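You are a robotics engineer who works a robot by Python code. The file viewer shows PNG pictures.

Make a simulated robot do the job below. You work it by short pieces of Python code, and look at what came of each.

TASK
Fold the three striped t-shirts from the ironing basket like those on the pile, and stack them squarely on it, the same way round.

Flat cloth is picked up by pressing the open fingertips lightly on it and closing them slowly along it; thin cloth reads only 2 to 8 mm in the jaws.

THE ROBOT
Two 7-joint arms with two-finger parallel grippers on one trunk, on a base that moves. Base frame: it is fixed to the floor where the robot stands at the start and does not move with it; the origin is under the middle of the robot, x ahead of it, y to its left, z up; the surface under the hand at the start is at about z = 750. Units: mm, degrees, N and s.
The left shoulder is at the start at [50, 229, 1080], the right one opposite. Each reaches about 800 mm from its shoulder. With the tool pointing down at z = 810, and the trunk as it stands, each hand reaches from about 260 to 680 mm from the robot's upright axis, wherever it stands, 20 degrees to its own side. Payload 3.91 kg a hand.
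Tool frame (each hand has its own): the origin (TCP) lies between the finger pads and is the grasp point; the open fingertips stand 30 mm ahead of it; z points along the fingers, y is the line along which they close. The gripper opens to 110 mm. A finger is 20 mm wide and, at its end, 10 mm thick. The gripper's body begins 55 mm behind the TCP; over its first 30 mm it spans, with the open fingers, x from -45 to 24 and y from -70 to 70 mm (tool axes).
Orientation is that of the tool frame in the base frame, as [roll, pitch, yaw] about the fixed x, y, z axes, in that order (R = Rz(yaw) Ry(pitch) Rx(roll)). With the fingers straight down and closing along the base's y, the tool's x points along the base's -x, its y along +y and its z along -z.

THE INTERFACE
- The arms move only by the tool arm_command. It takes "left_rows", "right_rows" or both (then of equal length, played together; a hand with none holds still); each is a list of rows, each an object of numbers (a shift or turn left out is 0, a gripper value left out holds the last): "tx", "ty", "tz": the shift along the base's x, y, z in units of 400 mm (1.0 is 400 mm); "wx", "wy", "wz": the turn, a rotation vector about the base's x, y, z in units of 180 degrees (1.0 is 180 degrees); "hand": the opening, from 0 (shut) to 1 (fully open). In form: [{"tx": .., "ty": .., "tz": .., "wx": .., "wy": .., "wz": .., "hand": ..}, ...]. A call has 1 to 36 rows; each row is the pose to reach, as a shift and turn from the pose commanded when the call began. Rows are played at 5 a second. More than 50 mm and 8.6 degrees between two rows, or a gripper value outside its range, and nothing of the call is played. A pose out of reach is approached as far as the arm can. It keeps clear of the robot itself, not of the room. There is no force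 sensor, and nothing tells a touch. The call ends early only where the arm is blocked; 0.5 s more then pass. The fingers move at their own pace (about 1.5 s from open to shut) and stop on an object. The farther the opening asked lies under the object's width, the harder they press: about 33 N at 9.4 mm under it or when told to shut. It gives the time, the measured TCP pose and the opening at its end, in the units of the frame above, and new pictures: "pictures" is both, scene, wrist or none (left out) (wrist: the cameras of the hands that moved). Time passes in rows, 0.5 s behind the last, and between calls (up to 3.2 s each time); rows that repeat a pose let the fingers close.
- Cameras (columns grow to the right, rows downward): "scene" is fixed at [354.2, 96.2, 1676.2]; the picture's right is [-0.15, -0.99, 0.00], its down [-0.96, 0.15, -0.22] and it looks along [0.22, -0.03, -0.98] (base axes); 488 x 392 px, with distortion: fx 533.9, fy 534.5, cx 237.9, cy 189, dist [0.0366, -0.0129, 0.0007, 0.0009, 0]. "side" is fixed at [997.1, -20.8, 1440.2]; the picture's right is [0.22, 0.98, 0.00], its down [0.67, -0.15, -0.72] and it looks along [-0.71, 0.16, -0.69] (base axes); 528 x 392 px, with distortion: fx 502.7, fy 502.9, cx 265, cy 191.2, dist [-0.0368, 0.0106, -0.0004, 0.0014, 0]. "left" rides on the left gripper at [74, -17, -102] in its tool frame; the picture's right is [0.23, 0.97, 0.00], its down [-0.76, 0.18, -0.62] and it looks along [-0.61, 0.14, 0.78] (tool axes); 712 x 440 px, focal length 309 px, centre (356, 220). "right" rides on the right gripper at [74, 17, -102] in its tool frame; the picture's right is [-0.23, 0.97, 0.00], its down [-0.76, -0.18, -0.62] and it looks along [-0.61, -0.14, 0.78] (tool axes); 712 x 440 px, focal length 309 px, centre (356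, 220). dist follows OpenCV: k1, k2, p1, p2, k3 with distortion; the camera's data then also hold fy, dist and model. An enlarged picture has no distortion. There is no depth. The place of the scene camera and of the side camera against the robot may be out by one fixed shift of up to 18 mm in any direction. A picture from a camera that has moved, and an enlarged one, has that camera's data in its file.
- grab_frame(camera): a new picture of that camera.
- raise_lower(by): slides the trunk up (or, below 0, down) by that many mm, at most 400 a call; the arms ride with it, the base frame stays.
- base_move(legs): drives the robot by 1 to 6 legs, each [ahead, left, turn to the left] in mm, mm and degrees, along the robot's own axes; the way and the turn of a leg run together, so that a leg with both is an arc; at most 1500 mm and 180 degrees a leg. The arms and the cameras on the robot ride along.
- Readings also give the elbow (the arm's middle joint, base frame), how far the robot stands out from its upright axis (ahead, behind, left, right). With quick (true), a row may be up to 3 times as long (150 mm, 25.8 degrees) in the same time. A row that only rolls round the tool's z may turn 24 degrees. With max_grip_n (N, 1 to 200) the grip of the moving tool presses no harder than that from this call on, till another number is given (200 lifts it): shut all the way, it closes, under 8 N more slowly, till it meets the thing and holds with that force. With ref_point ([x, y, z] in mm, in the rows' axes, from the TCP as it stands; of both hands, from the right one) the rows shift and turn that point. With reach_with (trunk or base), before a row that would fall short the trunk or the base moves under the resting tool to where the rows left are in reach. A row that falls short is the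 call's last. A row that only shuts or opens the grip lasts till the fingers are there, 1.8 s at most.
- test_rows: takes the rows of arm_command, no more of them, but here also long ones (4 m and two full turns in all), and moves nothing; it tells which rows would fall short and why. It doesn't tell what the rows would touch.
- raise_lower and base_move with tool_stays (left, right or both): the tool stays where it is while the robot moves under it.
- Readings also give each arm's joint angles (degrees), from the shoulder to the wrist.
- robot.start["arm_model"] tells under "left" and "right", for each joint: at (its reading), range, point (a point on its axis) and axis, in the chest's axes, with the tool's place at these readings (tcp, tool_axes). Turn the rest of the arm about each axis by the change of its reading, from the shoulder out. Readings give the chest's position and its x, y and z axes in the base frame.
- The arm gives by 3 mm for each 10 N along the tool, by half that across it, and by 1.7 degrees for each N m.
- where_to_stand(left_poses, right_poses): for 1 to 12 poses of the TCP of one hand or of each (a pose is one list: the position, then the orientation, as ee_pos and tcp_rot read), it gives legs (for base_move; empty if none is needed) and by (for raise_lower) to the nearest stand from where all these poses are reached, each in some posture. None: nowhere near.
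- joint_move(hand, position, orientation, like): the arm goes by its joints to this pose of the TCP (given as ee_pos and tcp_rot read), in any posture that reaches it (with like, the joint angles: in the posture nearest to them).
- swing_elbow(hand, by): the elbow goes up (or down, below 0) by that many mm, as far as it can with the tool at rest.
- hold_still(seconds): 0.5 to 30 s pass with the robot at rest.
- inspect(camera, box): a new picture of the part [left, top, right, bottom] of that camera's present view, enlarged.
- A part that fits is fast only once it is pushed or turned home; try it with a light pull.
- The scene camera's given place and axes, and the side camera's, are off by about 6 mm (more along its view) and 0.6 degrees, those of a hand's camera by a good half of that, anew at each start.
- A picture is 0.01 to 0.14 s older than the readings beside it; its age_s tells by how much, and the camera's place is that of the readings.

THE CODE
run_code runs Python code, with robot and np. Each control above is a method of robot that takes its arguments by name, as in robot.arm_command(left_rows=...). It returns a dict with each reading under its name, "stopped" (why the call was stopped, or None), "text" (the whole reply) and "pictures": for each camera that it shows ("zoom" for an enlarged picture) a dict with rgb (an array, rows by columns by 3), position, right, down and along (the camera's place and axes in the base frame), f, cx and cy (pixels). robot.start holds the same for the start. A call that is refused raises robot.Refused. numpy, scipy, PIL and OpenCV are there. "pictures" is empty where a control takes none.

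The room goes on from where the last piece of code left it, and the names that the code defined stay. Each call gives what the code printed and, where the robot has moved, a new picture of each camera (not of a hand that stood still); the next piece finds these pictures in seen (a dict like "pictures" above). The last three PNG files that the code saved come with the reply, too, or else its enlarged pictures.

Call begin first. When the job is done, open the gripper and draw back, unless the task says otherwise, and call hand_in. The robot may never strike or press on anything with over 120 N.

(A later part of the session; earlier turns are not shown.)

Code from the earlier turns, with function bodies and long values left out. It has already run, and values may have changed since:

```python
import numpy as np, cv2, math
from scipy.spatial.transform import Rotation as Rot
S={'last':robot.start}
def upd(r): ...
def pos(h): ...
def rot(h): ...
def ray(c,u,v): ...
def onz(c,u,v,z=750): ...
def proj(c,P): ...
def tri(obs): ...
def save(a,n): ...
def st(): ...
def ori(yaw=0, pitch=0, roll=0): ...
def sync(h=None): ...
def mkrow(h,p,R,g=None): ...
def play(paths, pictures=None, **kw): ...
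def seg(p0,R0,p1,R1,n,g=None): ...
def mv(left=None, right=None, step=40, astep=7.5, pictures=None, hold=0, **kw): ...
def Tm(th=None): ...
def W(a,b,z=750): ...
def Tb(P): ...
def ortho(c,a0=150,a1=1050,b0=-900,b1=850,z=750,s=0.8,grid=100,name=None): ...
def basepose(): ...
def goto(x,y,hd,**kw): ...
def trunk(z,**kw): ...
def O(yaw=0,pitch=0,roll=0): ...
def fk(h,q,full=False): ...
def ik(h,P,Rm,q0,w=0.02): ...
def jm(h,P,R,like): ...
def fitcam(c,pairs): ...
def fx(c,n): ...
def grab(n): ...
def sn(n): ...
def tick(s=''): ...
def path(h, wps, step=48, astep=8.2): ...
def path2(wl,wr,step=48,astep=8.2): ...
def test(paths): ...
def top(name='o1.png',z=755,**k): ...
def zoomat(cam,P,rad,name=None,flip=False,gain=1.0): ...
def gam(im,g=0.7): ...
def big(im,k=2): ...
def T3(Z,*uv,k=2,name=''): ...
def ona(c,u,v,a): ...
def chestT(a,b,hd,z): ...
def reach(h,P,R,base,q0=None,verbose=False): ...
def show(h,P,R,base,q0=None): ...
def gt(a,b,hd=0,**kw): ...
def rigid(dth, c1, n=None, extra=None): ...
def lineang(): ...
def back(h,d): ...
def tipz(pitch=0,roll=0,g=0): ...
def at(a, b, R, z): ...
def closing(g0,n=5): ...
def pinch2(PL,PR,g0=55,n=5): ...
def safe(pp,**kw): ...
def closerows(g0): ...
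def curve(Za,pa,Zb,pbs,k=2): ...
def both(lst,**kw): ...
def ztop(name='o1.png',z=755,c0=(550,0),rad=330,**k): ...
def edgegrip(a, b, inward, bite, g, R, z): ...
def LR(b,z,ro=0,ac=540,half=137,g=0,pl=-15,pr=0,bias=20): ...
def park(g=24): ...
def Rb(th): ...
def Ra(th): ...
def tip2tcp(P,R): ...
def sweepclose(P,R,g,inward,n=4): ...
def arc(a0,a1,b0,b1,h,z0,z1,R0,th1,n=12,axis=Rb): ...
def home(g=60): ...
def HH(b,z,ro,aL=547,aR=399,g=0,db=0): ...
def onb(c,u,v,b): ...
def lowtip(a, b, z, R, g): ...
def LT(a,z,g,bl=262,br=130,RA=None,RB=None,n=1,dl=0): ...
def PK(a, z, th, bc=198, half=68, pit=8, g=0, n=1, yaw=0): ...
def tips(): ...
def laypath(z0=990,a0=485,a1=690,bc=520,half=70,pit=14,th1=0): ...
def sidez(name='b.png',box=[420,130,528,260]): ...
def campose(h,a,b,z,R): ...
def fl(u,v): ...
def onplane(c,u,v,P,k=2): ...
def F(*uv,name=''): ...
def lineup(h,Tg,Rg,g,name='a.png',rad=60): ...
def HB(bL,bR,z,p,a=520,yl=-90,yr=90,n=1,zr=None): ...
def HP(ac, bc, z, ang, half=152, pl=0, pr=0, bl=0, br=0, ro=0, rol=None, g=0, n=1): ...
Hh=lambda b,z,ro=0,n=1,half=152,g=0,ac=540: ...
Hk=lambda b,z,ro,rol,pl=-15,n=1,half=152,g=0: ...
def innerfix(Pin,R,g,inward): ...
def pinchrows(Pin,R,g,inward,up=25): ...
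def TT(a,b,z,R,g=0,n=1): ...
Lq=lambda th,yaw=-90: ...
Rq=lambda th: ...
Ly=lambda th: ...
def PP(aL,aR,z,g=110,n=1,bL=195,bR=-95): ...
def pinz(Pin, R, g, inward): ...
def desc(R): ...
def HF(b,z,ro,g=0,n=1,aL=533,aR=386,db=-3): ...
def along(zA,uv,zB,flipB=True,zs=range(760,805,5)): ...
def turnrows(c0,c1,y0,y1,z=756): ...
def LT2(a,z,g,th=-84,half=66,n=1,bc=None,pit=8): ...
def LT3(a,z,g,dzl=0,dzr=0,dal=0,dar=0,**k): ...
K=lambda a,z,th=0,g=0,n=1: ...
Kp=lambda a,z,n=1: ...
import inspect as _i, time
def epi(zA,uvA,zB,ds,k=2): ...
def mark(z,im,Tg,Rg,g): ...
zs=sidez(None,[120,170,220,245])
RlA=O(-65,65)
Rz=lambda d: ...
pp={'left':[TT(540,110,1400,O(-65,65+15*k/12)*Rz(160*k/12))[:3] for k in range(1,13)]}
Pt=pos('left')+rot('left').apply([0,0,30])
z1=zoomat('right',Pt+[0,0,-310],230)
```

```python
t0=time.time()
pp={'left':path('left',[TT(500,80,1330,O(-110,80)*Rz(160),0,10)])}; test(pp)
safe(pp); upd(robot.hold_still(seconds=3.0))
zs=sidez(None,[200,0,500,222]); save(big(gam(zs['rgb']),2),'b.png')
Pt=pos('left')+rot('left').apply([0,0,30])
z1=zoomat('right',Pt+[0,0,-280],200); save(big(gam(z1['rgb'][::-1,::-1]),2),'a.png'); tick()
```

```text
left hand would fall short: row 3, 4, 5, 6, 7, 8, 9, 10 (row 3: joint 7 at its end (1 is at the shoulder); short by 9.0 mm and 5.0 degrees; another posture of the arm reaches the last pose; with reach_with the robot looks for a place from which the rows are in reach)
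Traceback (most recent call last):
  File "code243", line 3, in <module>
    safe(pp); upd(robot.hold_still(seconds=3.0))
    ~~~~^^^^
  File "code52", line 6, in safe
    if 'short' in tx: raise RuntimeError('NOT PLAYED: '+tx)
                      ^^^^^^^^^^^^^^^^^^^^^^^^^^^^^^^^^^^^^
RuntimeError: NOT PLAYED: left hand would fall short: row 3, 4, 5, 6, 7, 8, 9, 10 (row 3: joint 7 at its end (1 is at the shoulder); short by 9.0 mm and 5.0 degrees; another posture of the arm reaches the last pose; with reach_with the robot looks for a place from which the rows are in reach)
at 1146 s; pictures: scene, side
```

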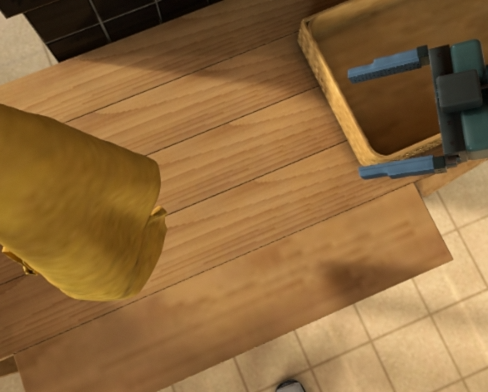

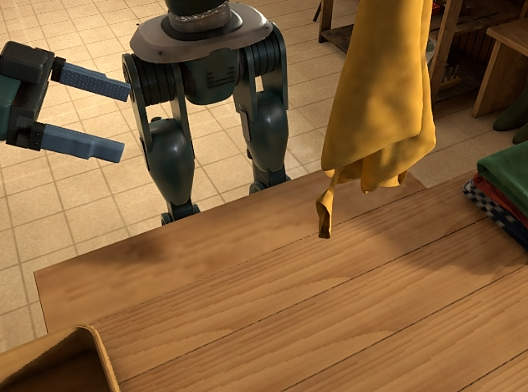

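```python
zs=sidez(None,[300,50,480,200]); save(big(gam(zs['rgb']),2),'b.png'); st()
```

```text
clock 1140.2
left_ee_pos [475.0, 269.5, 1403.9]
left_tcp_rot [117.0, -67.8, 15.0]
left_opening 3.1
left_joint angles [92.5, 46.4, -62.7, 104.1, 106.4, -37.8, -166.2]
left_elbow [150.7, 588.2, 1296.0]
right_ee_pos [528.8, -88.8, 1143.3]
right_tcp_rot [179.8, 64.9, -95.3]
right_opening 100.1
right_joint angles [81.2, 81.7, -89.6, 97.4, 152.6, -54.1, -81.5]
right_elbow [248.7, -396.7, 1267.4]
robot x, y, heading [2.0, 88.7, 15.3]
chest position [0.5, 89.6, 1276.1]
trunk travel left (down, up) [-495.0, 8.0]
at 1146 s; pictures: b.png
```

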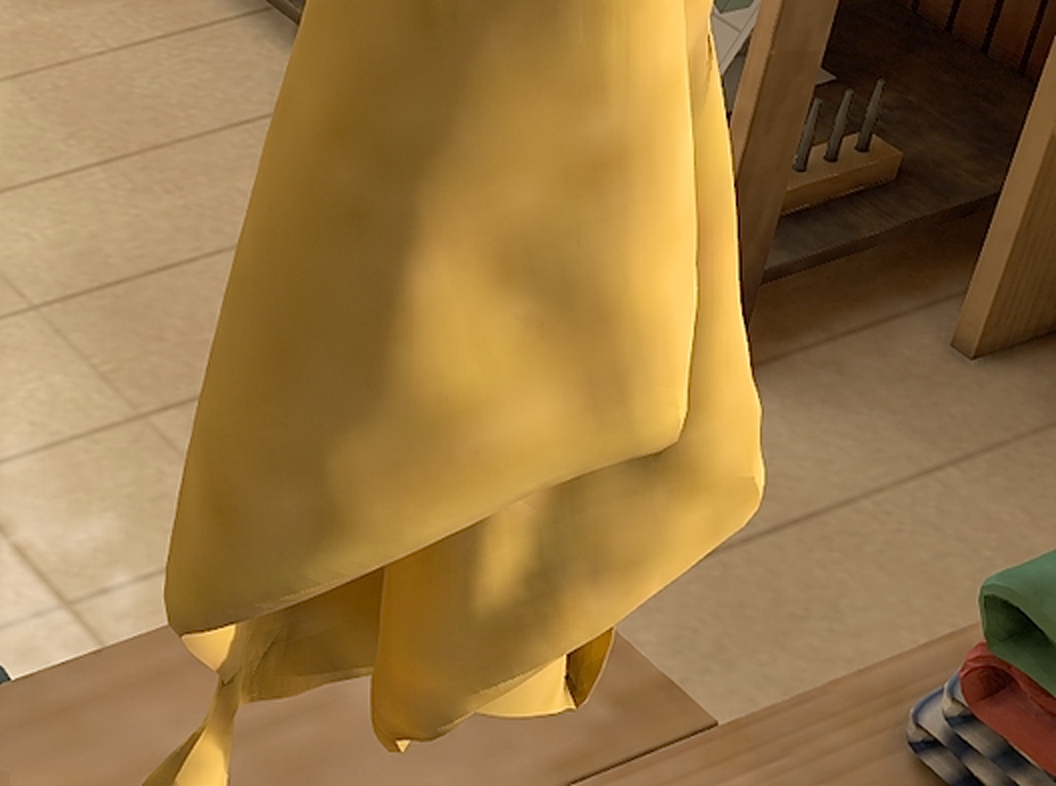

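```python
t0=time.time()
for yw,b in ((30,130),(45,160),(60,200)):
    pp={'left':path('left',[TT(590,130,1400,O(-10,78)*Rz(160),0,8),TT(590,b,1400,O(yw,75)*Rz(160),0,8)])}; print(yw,b); test(pp)
```

```text
30 130
every row is in reach
45 160
every row is in reach
60 200
every row is in reach
at 1146 s; pictures: scene, side
```

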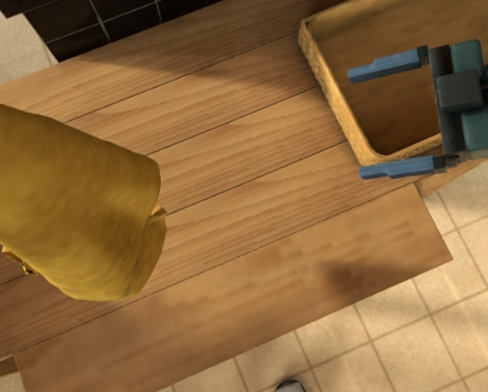

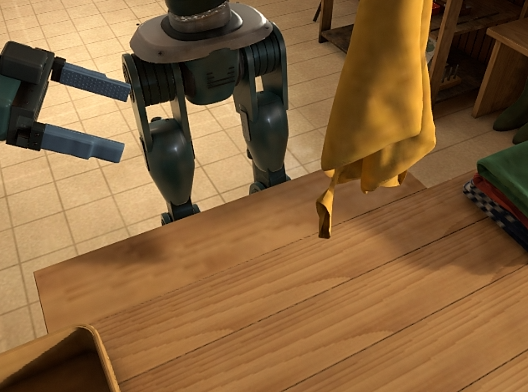

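```python
t0=time.time()
pp={'left':path('left',[TT(590,130,1400,O(-10,78)*Rz(160),0,8),TT(600,175,1400,O(50,75)*Rz(160),0,10)])}; safe(pp)
pr={'right':path('right',[(campose('right',380,-120,1090,O(58,70)),O(58,70),100)])}; test(pr); safe(pr)
upd(robot.hold_still(seconds=3.0))
Pt=pos('left')+rot('left').apply([0,0,30])
z1=zoomat('right',Pt+[0,0,-300],190); save(big(gam(z1['rgb'][::-1,::-1]),2),'a.png'); tick(); st()
```

```text
every row is in reach
 sim 1155.8 wall 69 | L [ 582.4  153.7 1407.7] 3.1 R [ 456.8  -27.7 1123.5] 100.1
clock 1155.8
left_ee_pos [522.8, 299.2, 1407.7]
left_tcp_rot [127.8, -65.4, 120.3]
left_opening 3.1
left_joint angles [125.4, -2.9, -105.4, 68.4, 55.7, -115.3, -62.0]
left_elbow [245.1, 358.5, 1449.9]
right_ee_pos [448.4, 91.5, 1123.5]
right_tcp_rot [179.4, 69.9, -107.2]
right_opening 100.1
right_joint angles [113.7, 62.0, -136.1, 128.4, 122.8, 8.0, -37.5]
right_elbow [321.3, -335.6, 1321.5]
robot x, y, heading [2.0, 88.7, 15.3]
chest position [1.9, 89.3, 1273.5]
trunk travel left (down, up) [-495.0, 8.0]
at 1156 s; pictures: scene, right, left, side, a.png
```

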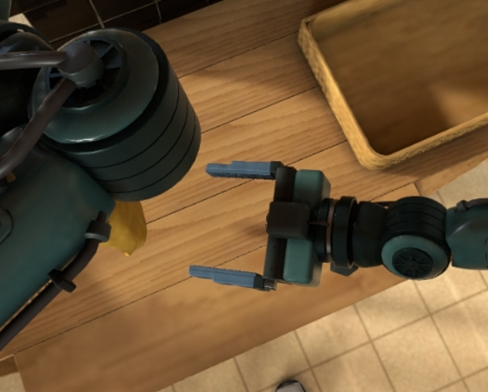

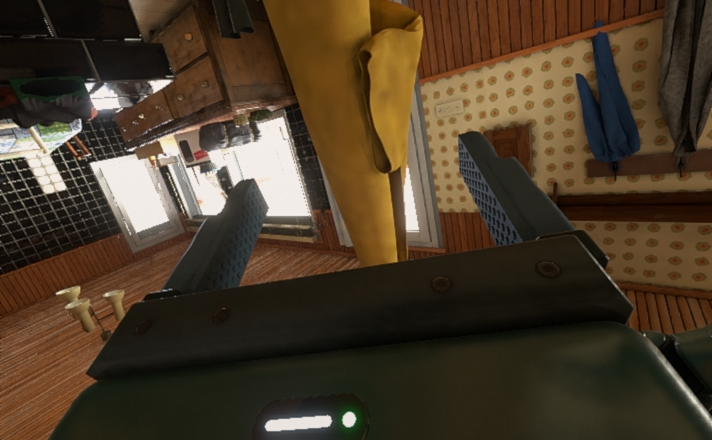

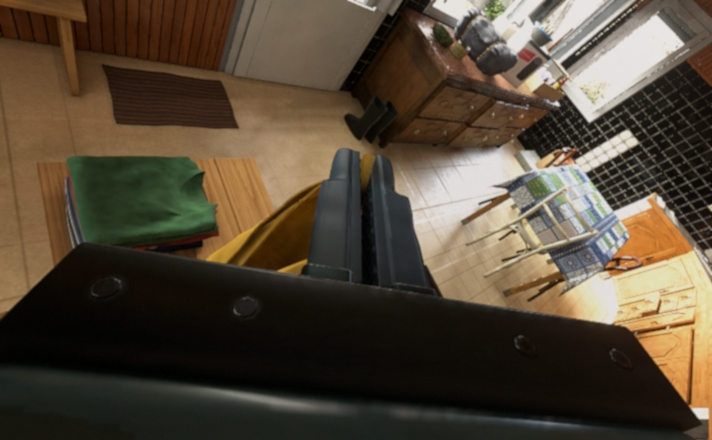

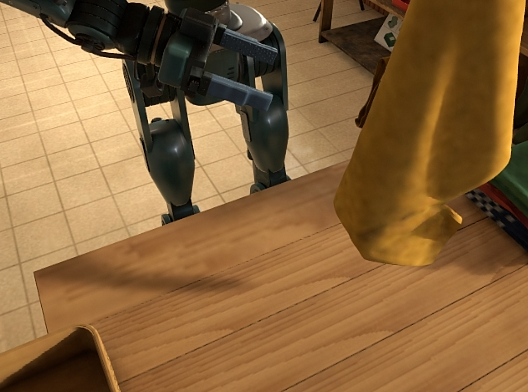

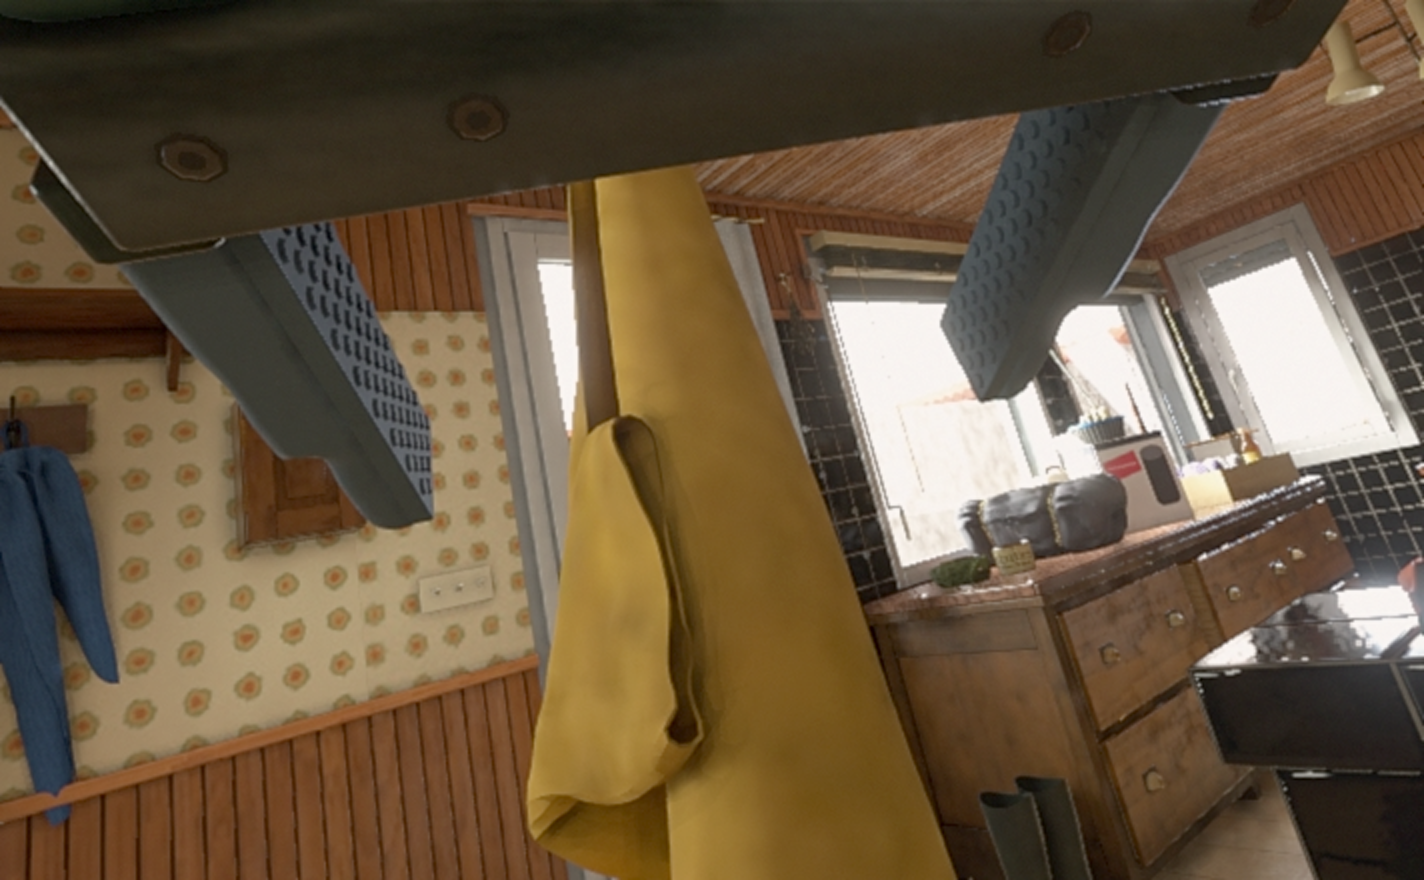

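```python
t0=time.time()
for cp,yw in (((350,40,1090),35),((350,80,1090),30),((360,110,1090),28)):
    pr={'right':path('right',[(campose('right',*cp,O(yw,70)),O(yw,70),80)])}; print(cp); test(pr)
pr={'right':path('right',[(campose('right',350,80,1090,O(30,70)),O(30,70),80)])}; safe(pr)
Pt=pos('left')+rot('left').apply([0,0,30])
z1=zoomat('right',Pt+[0,0,-300],170); save(big(gam(z1['rgb'][::-1,::-1]),2),'a.png'); tick(); st()
```

```text
(350, 40, 1090)
right hand would fall short: row 3 (row 3: joint 3, 5 at its end (1 is at the shoulder); short by 31.0 mm and 6.0 degrees; another posture of the arm reaches the last pose; with reach_with the robot looks for a place from which the rows are in reach)
(350, 80, 1090)
right hand would fall short: row 3, 4 (row 3: joint 3, 5 at its end (1 is at the shoulder); short by 20.0 mm and 4.0 degrees; another posture of the arm reaches the last pose; with reach_with the robot looks for a place from which the rows are in reach)
(360, 110, 1090)
right hand would fall short: row 3, 4 (row 3: joint 3, 5 at its end (1 is at the shoulder); short by 34.0 mm and 6.0 degrees; another posture of the arm reaches the last pose; with reach_with the robot looks for a place from which the rows are in reach)
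Traceback (most recent call last):
  File "code247", line 4, in <module>
    pr={'right':path('right',[(campose('right',350,80,1090,O(30,70)),O(30,70),80)])}; safe(pr)
                                                                                      ~~~~^^^^
  File "code52", line 6, in safe
    if 'short' in tx: raise RuntimeError('NOT PLAYED: '+tx)
                      ^^^^^^^^^^^^^^^^^^^^^^^^^^^^^^^^^^^^^
RuntimeError: NOT PLAYED: right hand would fall short: row 3, 4 (row 3: joint 3, 5 at its end (1 is at the shoulder); short by 20.0 mm and 4.0 degrees; another posture of the arm reaches the last pose; with reach_with the robot looks for a place from which the rows are in reach)
at 1156 s; pictures: scene, side
```

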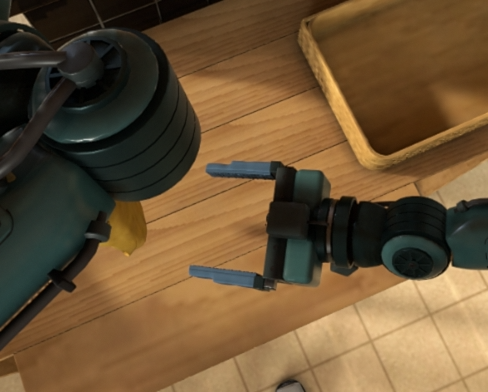

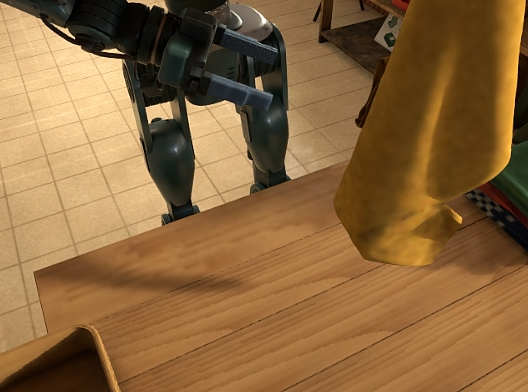

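```python
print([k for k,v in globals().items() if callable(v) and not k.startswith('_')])
am=robot.start['arm_model']['right']; print({k:v for k,v in am.items() if k!='joints'} if isinstance(am,dict) else am)
try: print([j['range'] for j in am['joints']])
except Exception as e: print(e)
for cp,yw,p in (((350,60,1120),32,50),((370,80,1120),30,55),((380,60,1100),35,58)):
    pr={'right':path('right',[(campose('right',390,-100,1110,O(55,p)),O(55,p),80),(campose('right',*cp,O(yw,p)),O(yw,p),80)])}; print(cp); test(pr)
```

```text
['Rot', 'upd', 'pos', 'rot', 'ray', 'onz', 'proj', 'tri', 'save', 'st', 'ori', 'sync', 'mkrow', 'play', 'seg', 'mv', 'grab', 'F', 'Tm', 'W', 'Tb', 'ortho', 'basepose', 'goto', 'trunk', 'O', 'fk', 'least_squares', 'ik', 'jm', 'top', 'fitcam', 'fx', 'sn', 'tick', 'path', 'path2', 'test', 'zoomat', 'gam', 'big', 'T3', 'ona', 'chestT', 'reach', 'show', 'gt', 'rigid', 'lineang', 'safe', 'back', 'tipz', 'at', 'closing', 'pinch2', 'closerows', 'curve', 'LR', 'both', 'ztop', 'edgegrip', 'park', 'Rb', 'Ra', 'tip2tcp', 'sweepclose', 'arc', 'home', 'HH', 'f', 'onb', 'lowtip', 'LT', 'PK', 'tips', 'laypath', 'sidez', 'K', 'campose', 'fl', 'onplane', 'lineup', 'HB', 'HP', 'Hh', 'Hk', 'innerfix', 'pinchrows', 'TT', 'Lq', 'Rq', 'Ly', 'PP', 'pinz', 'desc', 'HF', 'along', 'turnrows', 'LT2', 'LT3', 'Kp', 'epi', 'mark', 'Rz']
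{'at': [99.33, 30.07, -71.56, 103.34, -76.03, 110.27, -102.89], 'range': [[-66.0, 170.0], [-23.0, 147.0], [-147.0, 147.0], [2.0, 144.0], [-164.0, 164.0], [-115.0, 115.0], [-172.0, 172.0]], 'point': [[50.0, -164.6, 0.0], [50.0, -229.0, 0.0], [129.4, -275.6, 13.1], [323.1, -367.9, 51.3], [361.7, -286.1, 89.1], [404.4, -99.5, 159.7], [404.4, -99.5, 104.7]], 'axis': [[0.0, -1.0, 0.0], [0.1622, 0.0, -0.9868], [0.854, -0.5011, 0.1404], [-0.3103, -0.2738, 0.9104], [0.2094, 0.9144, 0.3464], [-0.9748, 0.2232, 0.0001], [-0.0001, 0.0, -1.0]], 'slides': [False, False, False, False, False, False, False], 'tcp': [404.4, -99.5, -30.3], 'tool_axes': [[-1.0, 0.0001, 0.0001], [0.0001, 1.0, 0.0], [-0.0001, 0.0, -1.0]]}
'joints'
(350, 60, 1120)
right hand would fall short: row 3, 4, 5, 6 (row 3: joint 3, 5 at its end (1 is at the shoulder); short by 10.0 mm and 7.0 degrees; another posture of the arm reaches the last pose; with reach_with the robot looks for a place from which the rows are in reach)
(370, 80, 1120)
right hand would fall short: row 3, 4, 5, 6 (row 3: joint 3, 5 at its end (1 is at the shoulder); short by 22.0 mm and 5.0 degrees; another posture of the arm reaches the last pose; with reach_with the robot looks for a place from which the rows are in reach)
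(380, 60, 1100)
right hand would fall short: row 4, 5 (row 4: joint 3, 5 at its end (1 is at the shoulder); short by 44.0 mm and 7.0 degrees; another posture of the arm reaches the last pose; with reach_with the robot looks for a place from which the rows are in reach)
at 1156 s; pictures: scene, side
```

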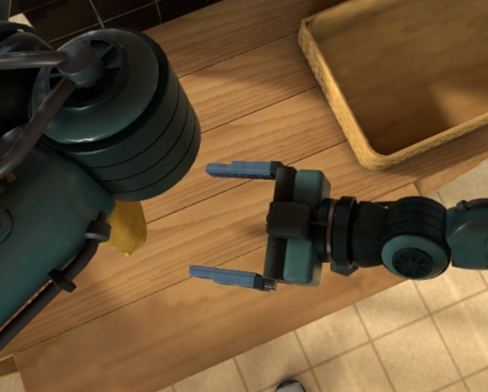

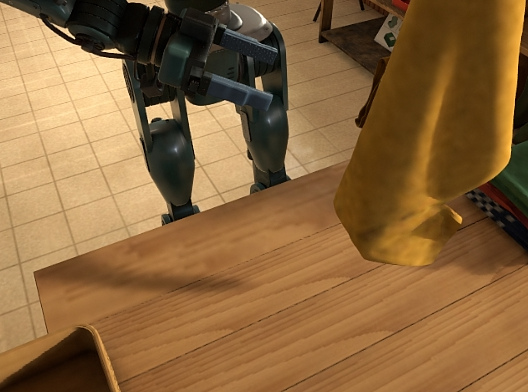

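```python
for base in ((25,85,0,1275),(-40,85,0,1275),(-40,140,0,1275)):
    print(base)
    for P,R in ((campose('right',350,70,1100,O(30,65)),O(30,65)),(tip2tcp(W(550,160,1120),O(25,72)),O(25,72))):
        for q0 in ([85,45,-90,95,90,-75,30],[40,30,-50,120,60,-50,30],[60,30,-70,110,-30,50,100],[100,50,-120,110,30,40,50]):
            show('right',P,R,base,q0)
    show('left',pos('left'),rot('left'),base,S['last']['left_joint angles'])
```

```text
(25, 85, 0, 1275)
r [ 466.  117. 1124.] err 0 clear 296 ext 307 [ 67.  27. -83. 127.  10. -74.  72.]
r [ 466.  117. 1124.] err 0 clear 296 ext 307 [ 40.  18. -59. 127.   4. -78.  44.]
r [ 466.  117. 1124.] err 0 clear 296 ext 307 [ 75.  27. -91. 127.  11. -73.  80.]
r [ 466.  117. 1124.] err 0 clear 296 ext 307 [  90.   25. -105.  127.   13.  -70.   94.]
r [ 524.  148. 1129.] err 0 clear 336 ext 368 [ 68.  19. -85. 113.   1. -70.  76.]
r [ 524.  148. 1129.] err 0 clear 326 ext 368 [ 41.  10. -58. 113.  -6. -69.  46.]
r [ 524.  148. 1129.] err 0 clear 336 ext 368 [ 67.  19. -84. 113.   1. -70.  76.]
r [ 524.  148. 1129.] err 0 clear 336 ext 368 [  84.   19. -101.  113.    5.  -69.   93.]
l [ 582.  154. 1408.] err 0 clear 360 ext 526 [ 126.   -3. -106.   69.   57. -115.  -61.]
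(-40, 85, 0, 1275)
r [ 466.  117. 1124.] err 0 clear 361 ext 360 [ 67.  27. -80. 115.  15. -64.  66.]
r [ 466.  117. 1124.] err 0 clear 355 ext 360 [ 45.  18. -56. 115.  11. -69.  41.]
r [ 466.  117. 1124.] err 0 clear 361 ext 360 [ 81.  27. -94. 115.  16. -60.  80.]
r [ 466.  117. 1124.] err 0 clear 361 ext 360 [  91.   26. -105.  115.   16.  -58.   91.]
r [ 524.  148. 1129.] err 0 clear 393 ext 420 [ 68.  18. -81. 101.   5. -59.  72.]
r [ 524.  148. 1129.] err 0 clear 365 ext 420 [ 46.   9. -55. 101.  -1. -60.  44.]
r [ 524.  148. 1129.] err 0 clear 394 ext 420 [ 72.  18. -86. 101.   6. -59.  77.]
r [ 524.  148. 1129.] err 0 clear 397 ext 420 [  85.   18. -100.  101.    8.  -57.   91.]
l [ 582.  154. 1408.] err 0 clear 351 ext 576 [ 120.  -10. -109.   47.   52. -104.  -71.]
(-40, 140, 0, 1275)
r [ 466.  117. 1124.] err 0 clear 373 ext 337 [ 65.  37. -76. 121.  17. -59.  62.]
r [ 466.  117. 1124.] err 0 clear 370 ext 337 [ 42.  27. -51. 121.  16. -66.  38.]
r [ 466.  117. 1124.] err 0 clear 373 ext 337 [ 82.  38. -95. 121.  16. -55.  79.]
r [ 466.  117. 1124.] err 0 clear 373 ext 337 [  91.   36. -105.  121.   15.  -53.   88.]
r [ 524.  148. 1129.] err 0 clear 402 ext 395 [ 64.  27. -76. 107.   6. -56.  67.]
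r [ 524.  148. 1129.] err 0 clear 381 ext 395 [ 43.  17. -50. 107.   4. -58.  40.]
r [ 524.  148. 1129.] err 0 clear 405 ext 395 [ 74.  28. -88. 107.   6. -55.  78.]
r [ 524.  148. 1129.] err 0 clear 406 ext 395 [  84.   28. -100.  107.    6.  -54.   90.]
l [ 582.  154. 1408.] err 3 clear 320 ext 603 [ 112.  -23.  -91.   27.   30. -104.  -81.]
at 1156 s; pictures: none, as the robot has not moved
```

```python
t0=time.time()
Pq=W(450,-120,1110); Rq_=O(50,50); q=show('right',Pq,Rq_,(25,85,0,1275),[67,35,-83,120,40,-70,50])
jm('right',Pq,Rq_,q); print(S['last']['right_joint angles'])
pr={'right':path('right',[(campose('right',335,40,1100,O(32,62)),O(32,62),90)])}; test(pr); safe(pr)
Pt=pos('left')+rot('left').apply([0,0,30])
z1=zoomat('right',Pt+[0,0,-300],170); save(big(gam(z1['rgb'][::-1,::-1]),2),'a.png'); tick(); print(S['last']['right_joint angles'])
```

```text
r [ 450. -120. 1110.] err 0 clear 458 ext 298 [ 67.  80. -75. 129.  83. -37.  -1.]
[68.7, 79.8, -75.5, 129.0, 84.7, -37.5, -1.9]
every row is in reach
 sim 1160.3 wall 35 | L [ 582.3  153.5 1407.7] 3.1 R [ 453.2   93.2 1119.4] 90.0
[60.2, 31.2, -75.6, 131.9, 14.9, -74.5, 62.9]
at 1161 s; pictures: scene, right, side, a.png
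```

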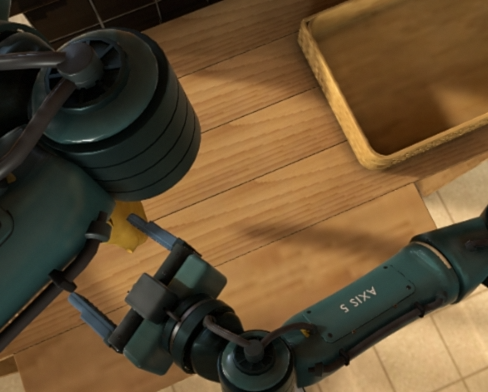

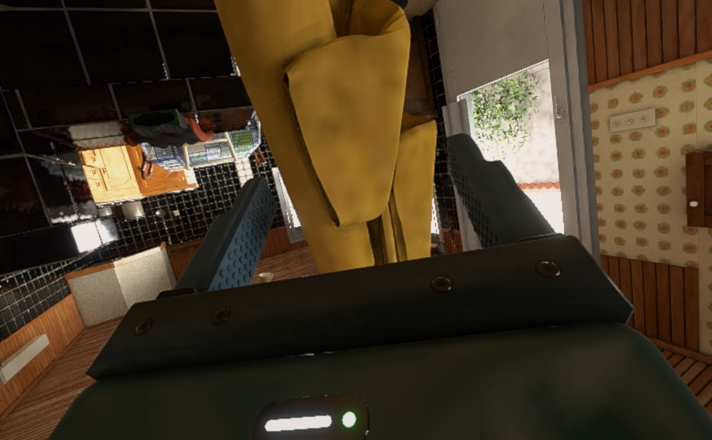

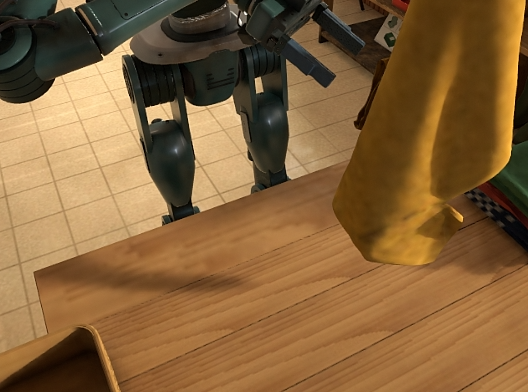

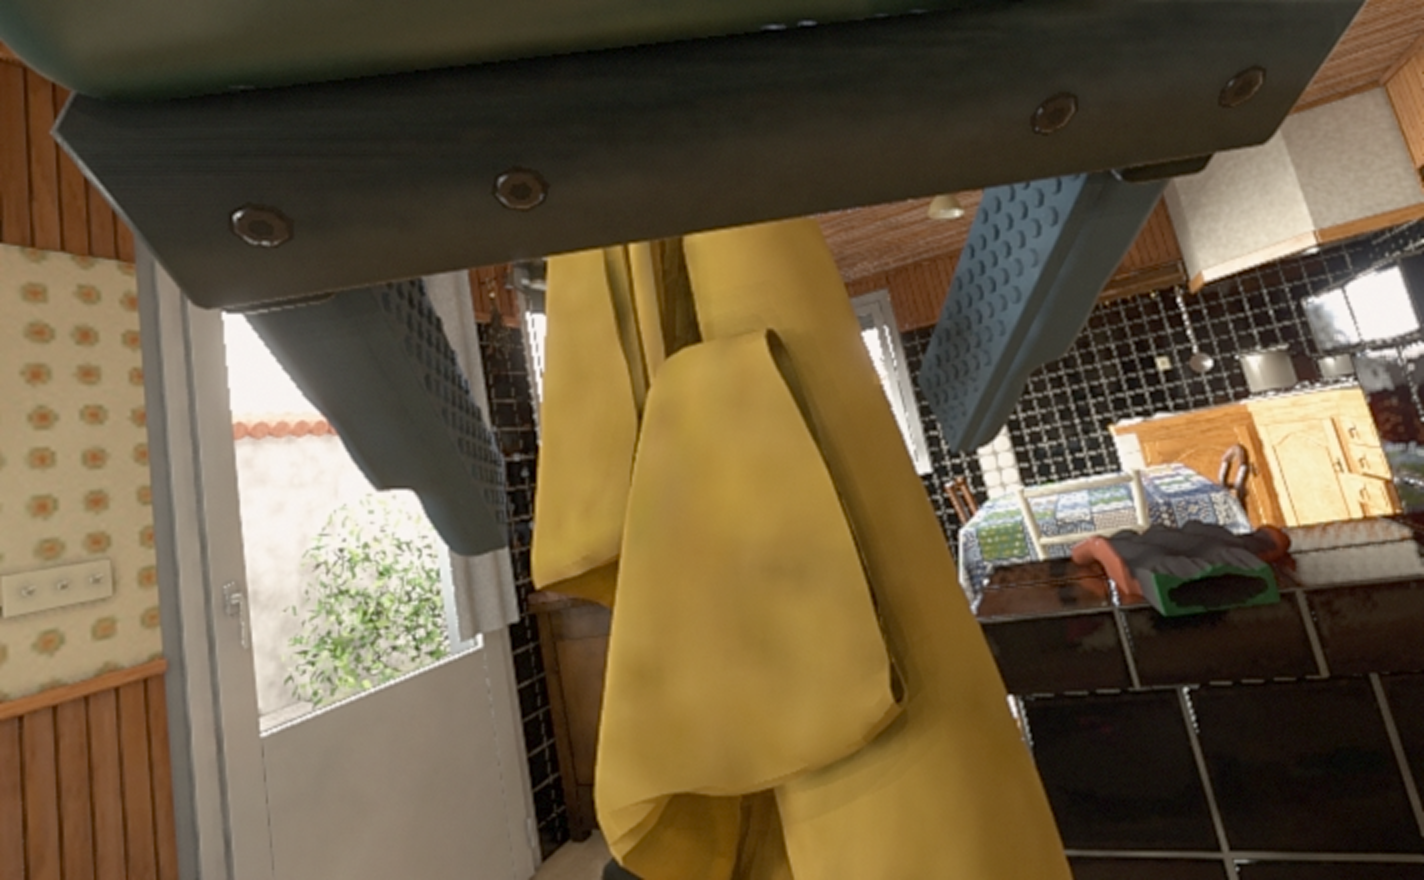

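```python
t0=time.time()
zA=z1
for cp,yw,p in (((350,170,990),12,85),((350,150,1000),18,82)):
    pr={'right':path('right',[(campose('right',325,110,1060,O(25,70)),O(25,70),90),(campose('right',*cp,O(yw,p)),O(yw,p),90)])}; test(pr)
    try:
        safe(pr); break
    except RuntimeError as e: print(str(e)[:80])
z1=zoomat('right',W(560,180,1110),120); save(big(gam(z1['rgb'][::-1,::-1]),2),'a.png'); tick(); print(S['last']['right_joint angles'])
```

```text
every row is in reach
 sim 1162.5 wall 15 | L [ 582.2  153.3 1408. ] 3.1 R [ 459.2  176.6 1055. ] 90.0
[46.7, 6.9, -91.8, 106.0, -38.3, -86.5, 84.7]
at 1163 s; pictures: scene, right, side, a.png
```

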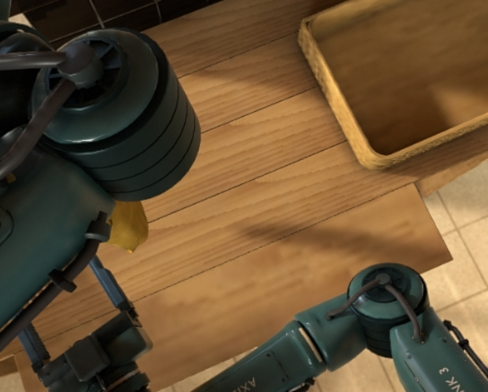

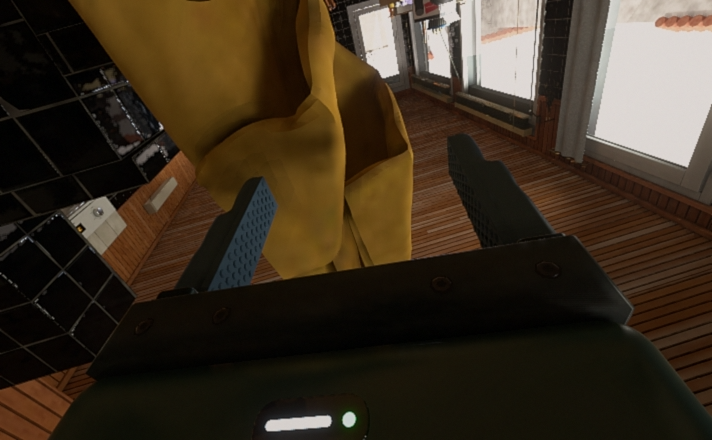

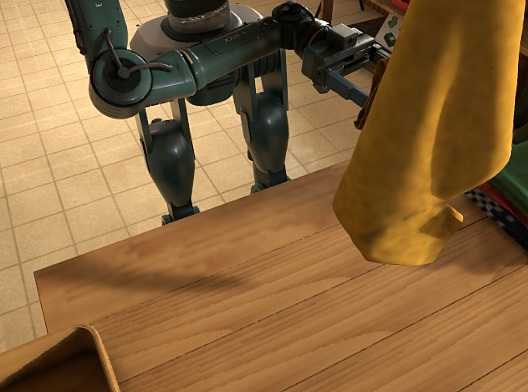

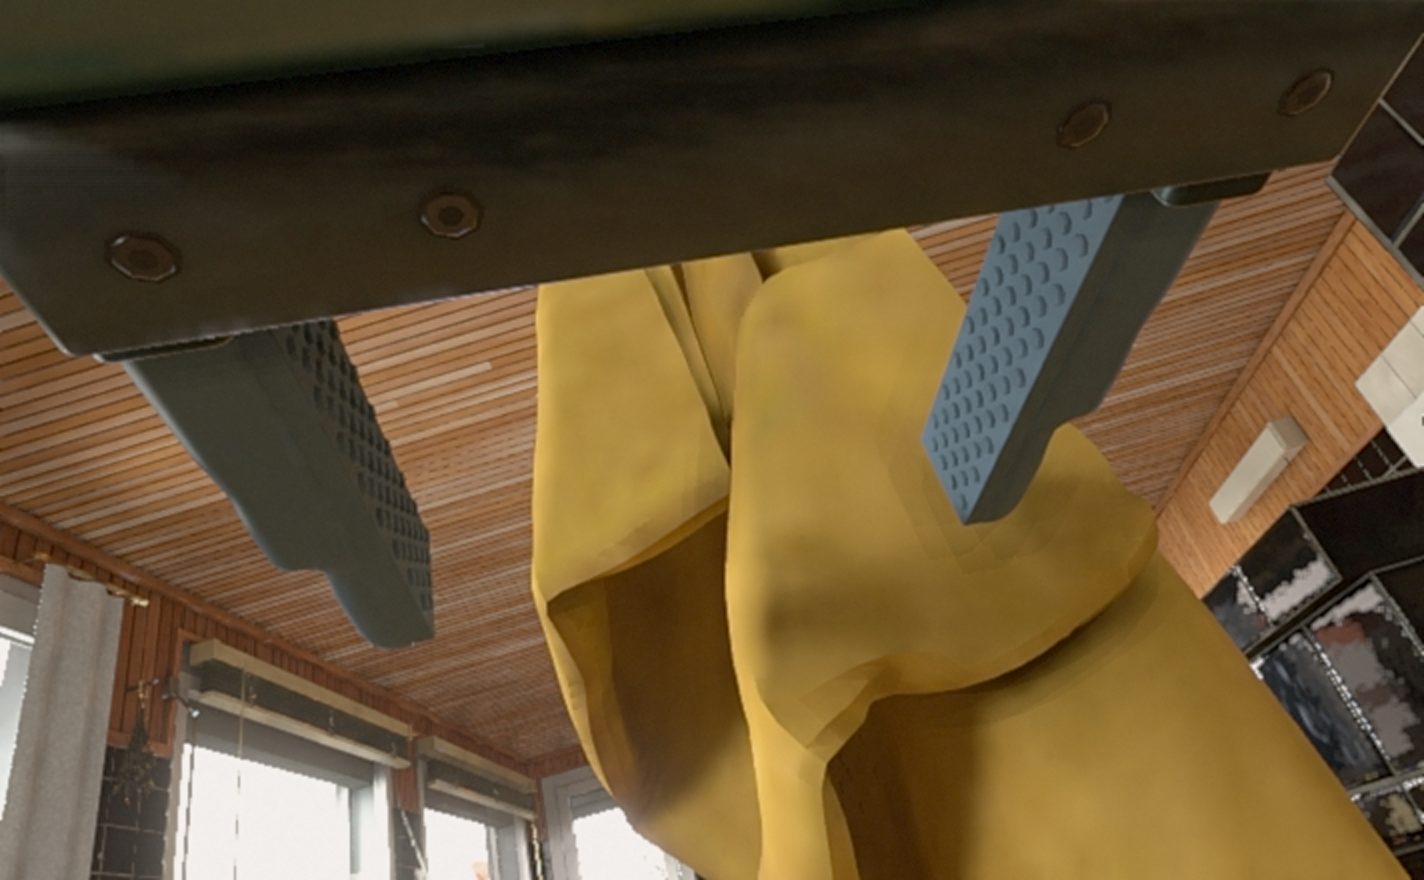

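```python
Z=[zA,z1]; zB=z1
Fo=F((535,587),(546,600),name='bend')
F((600,810),(812,760),name='lobe low'); F((905,705),(1157,520),name='sleeve low corner')
def epif(zA,uv,zB,ds):
    o,d=ray(zA,*(np.array(fl(*uv))/2))
    for t in ds:
        P=o+d*t; print('  ',t,np.round(Tb(P)),np.round(fl(*(proj(zB,P)[0]*2))))
print('corner'); epif(z1,(732,490),zA,range(200,300,10))
print('lobe sil'); epif(z1,(728,520),zA,range(170,260,10))
print('far edge'); epif(z1,(630,820),zA,range(240,360,15))
```

```text
bend [ 557.8  230.5 1077. ] [0.1 0.1]
lobe low [ 513.2  178.7 1019.5] [4.2 4.2]
sleeve low corner [ 524.6   97.6 1041.6] [1.6 1.6]
corner
   200 [ 530.  177. 1078.] [613. 584.]
   210 [ 538.  177. 1082.] [627. 563.]
   220 [ 547.  177. 1087.] [639. 544.]
   230 [ 556.  178. 1091.] [650. 526.]
   240 [ 565.  178. 1095.] [661. 509.]
   250 [ 574.  178. 1100.] [671. 493.]
   260 [ 583.  178. 1104.] [680. 479.]
   270 [ 592.  179. 1109.] [689. 465.]
   280 [ 601.  179. 1113.] [697. 452.]
   290 [ 610.  179. 1118.] [704. 440.]
lobe sil
   170 [ 505.  179. 1060.] [568. 675.]
   180 [ 514.  179. 1064.] [584. 649.]
   190 [ 523.  179. 1068.] [600. 624.]
   200 [ 532.  180. 1072.] [614. 602.]
   210 [ 541.  180. 1076.] [627. 582.]
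   220 [ 550.  180. 1080.] [639. 563.]
   230 [ 559.  181. 1085.] [650. 545.]
   240 [ 568.  181. 1089.] [661. 529.]
   250 [ 578.  182. 1093.] [671. 513.]
far edge
   240 [ 582.  224. 1026.] [612. 711.]
   255 [ 596.  228. 1028.] [625. 691.]
   270 [ 611.  231. 1031.] [637. 674.]
   285 [ 625.  234. 1033.] [647. 658.]
   300 [ 640.  237. 1035.] [657. 643.]
   315 [ 654.  240. 1037.] [666. 630.]
   330 [ 669.  244. 1040.] [674. 618.]
   345 [ 683.  247. 1042.] [682. 606.]
at 1163 s; pictures: none, as the robot has not moved
```

```python
t0=time.time()
Rg=O(5,80); Tg=W(588,222,1094); dg=Rg.apply([0,0,1]); g=44
pp={'right':path('right',[(tip2tcp(Tg-dg*75,Rg),Rg,g,3),(tip2tcp(Tg,Rg),Rg,g)])}; test(pp)
safe({'right':path('right',[(tip2tcp(Tg-dg*75,Rg),Rg,g,3)])})
z1=lineup('right',Tg,Rg,g,'a.png',60); tick()
```

```text
every row is in reach
 sim 1163.8 wall 16 | L [ 582.5  153.8 1407.5] 3.1 R [ 485.4  213.9 1109.4] 43.9
at 1164 s; pictures: scene, right, side, a.png
```

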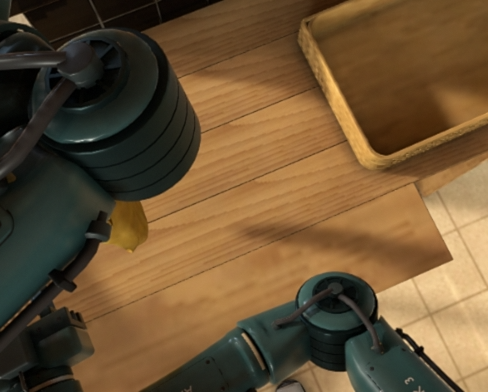

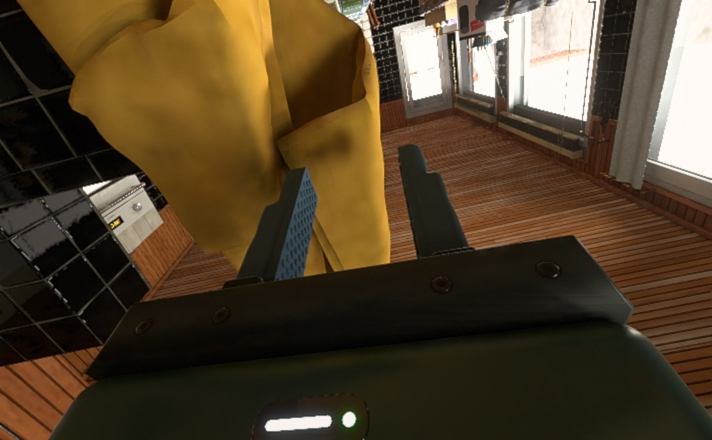

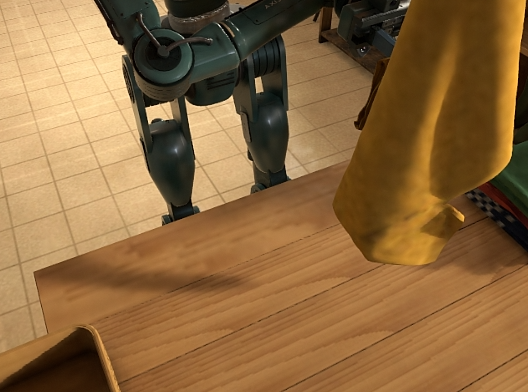

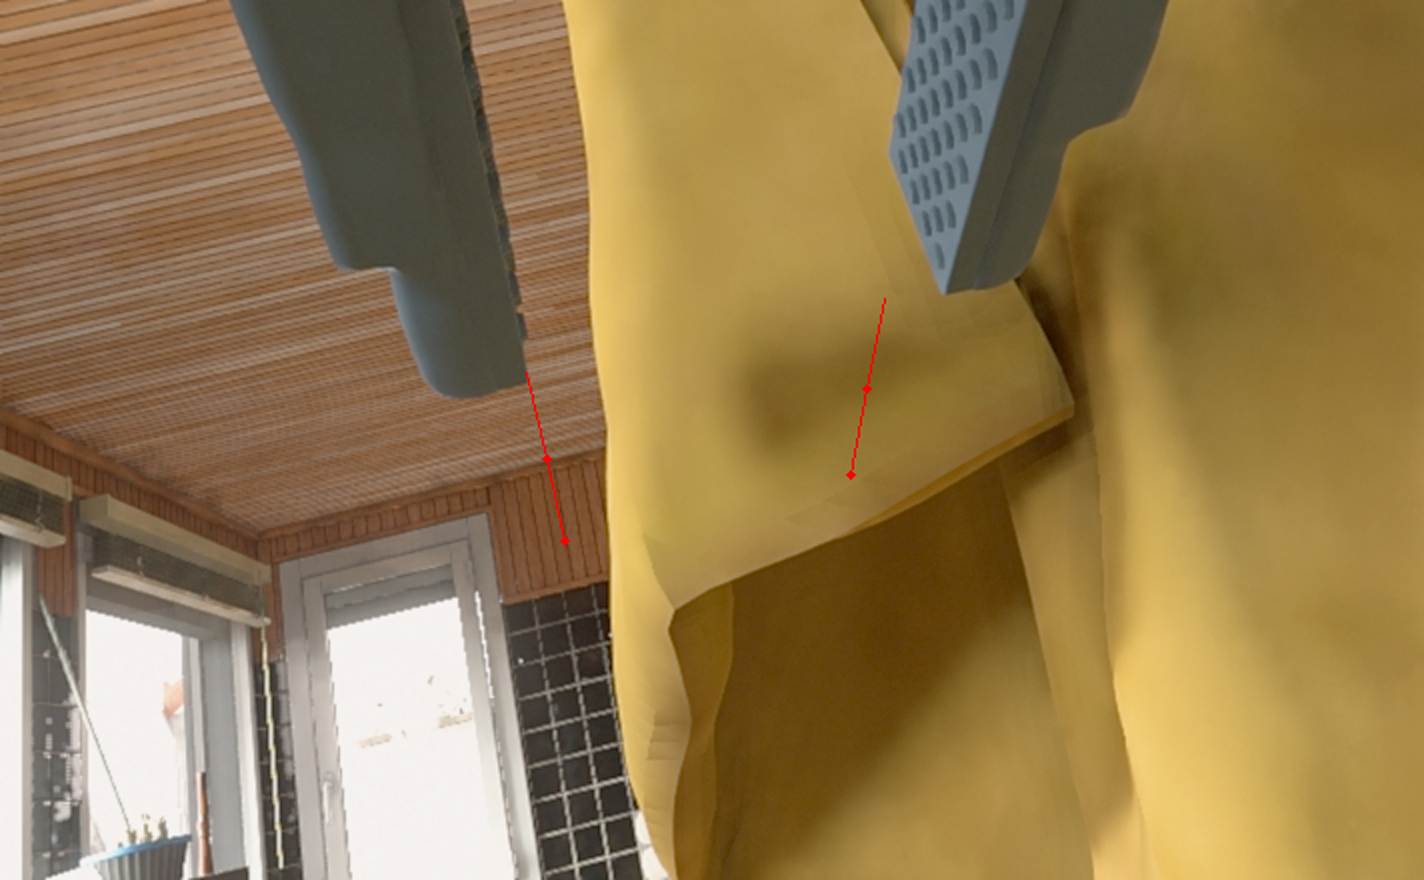

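```python
t0=time.time()
Z=[zB,z1]; F((546,600),(672,612),name='bend')
Tg=W(592,224,1090); Pt=tip2tcp(Tg,Rg)
safe({'right':path('right',[(Pt-dg*40,Rg,g,2),(Pt,Rg,g,4),(Pt,Rg,g),(Pt,Rg,22),(Pt,Rg,0,2)])})
z1=zoomat('right',Pt+dg*20,60); save(big(gam(z1['rgb'][::-1,::-1]),2),'a.png'); tick()
```

```text
bend [ 556.   229.5 1076.5] [0.6 0.6]
 sim 1171.7 wall 57 | L [ 582.5  153.7 1407.5] 3.1 R [ 562.4  221.2 1095.5] 4.4
at 1172 s; pictures: scene, right, side, a.png
```

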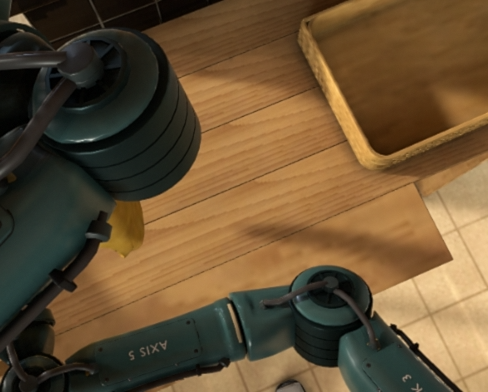

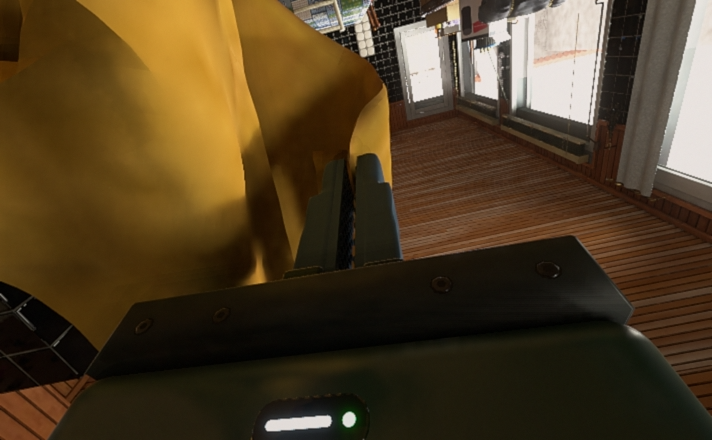

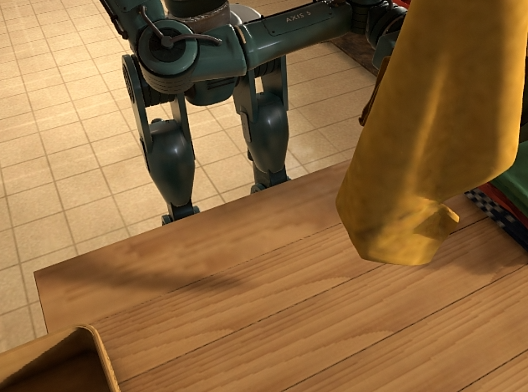

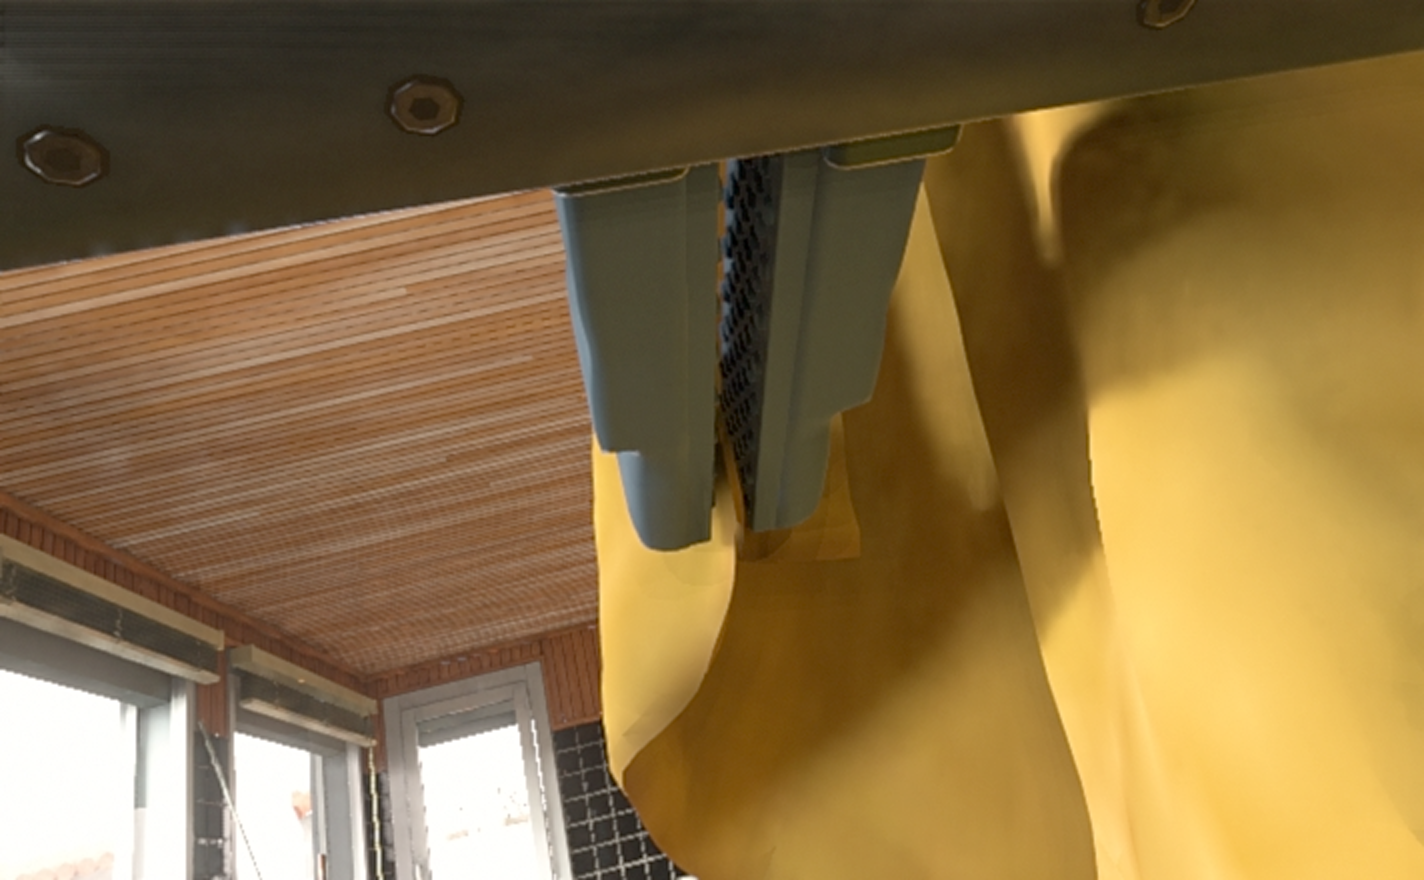

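```python
t0=time.time()
LR_=lambda y,p=76,r=160: O(y,p)*Rz(r)
lst=[(TT(600,215,1370,LR_(25)),TT(540,185,1112,O(15,75))),
     (TT(590,270,1325,LR_(0)),TT(515,75,1180,O(40,65))),
     (TT(560,265,1270,LR_(-25)),TT(510,0,1300,O(58,52)))]
pp=both(lst,step=30,astep=6); test(pp); safe(pp); upd(robot.hold_still(seconds=1.5)); tick()
save(big(gam(grab('side')['rgb']),2),'b.png')
```

```text
every row is in reach
 sim 1176.9 wall 53 | L [ 532.3  278.6 1278.4] 3.1 R [ 496.9  -18.2 1318.3] 4.2
at 1177 s; pictures: scene, right, left, side, b.png
```

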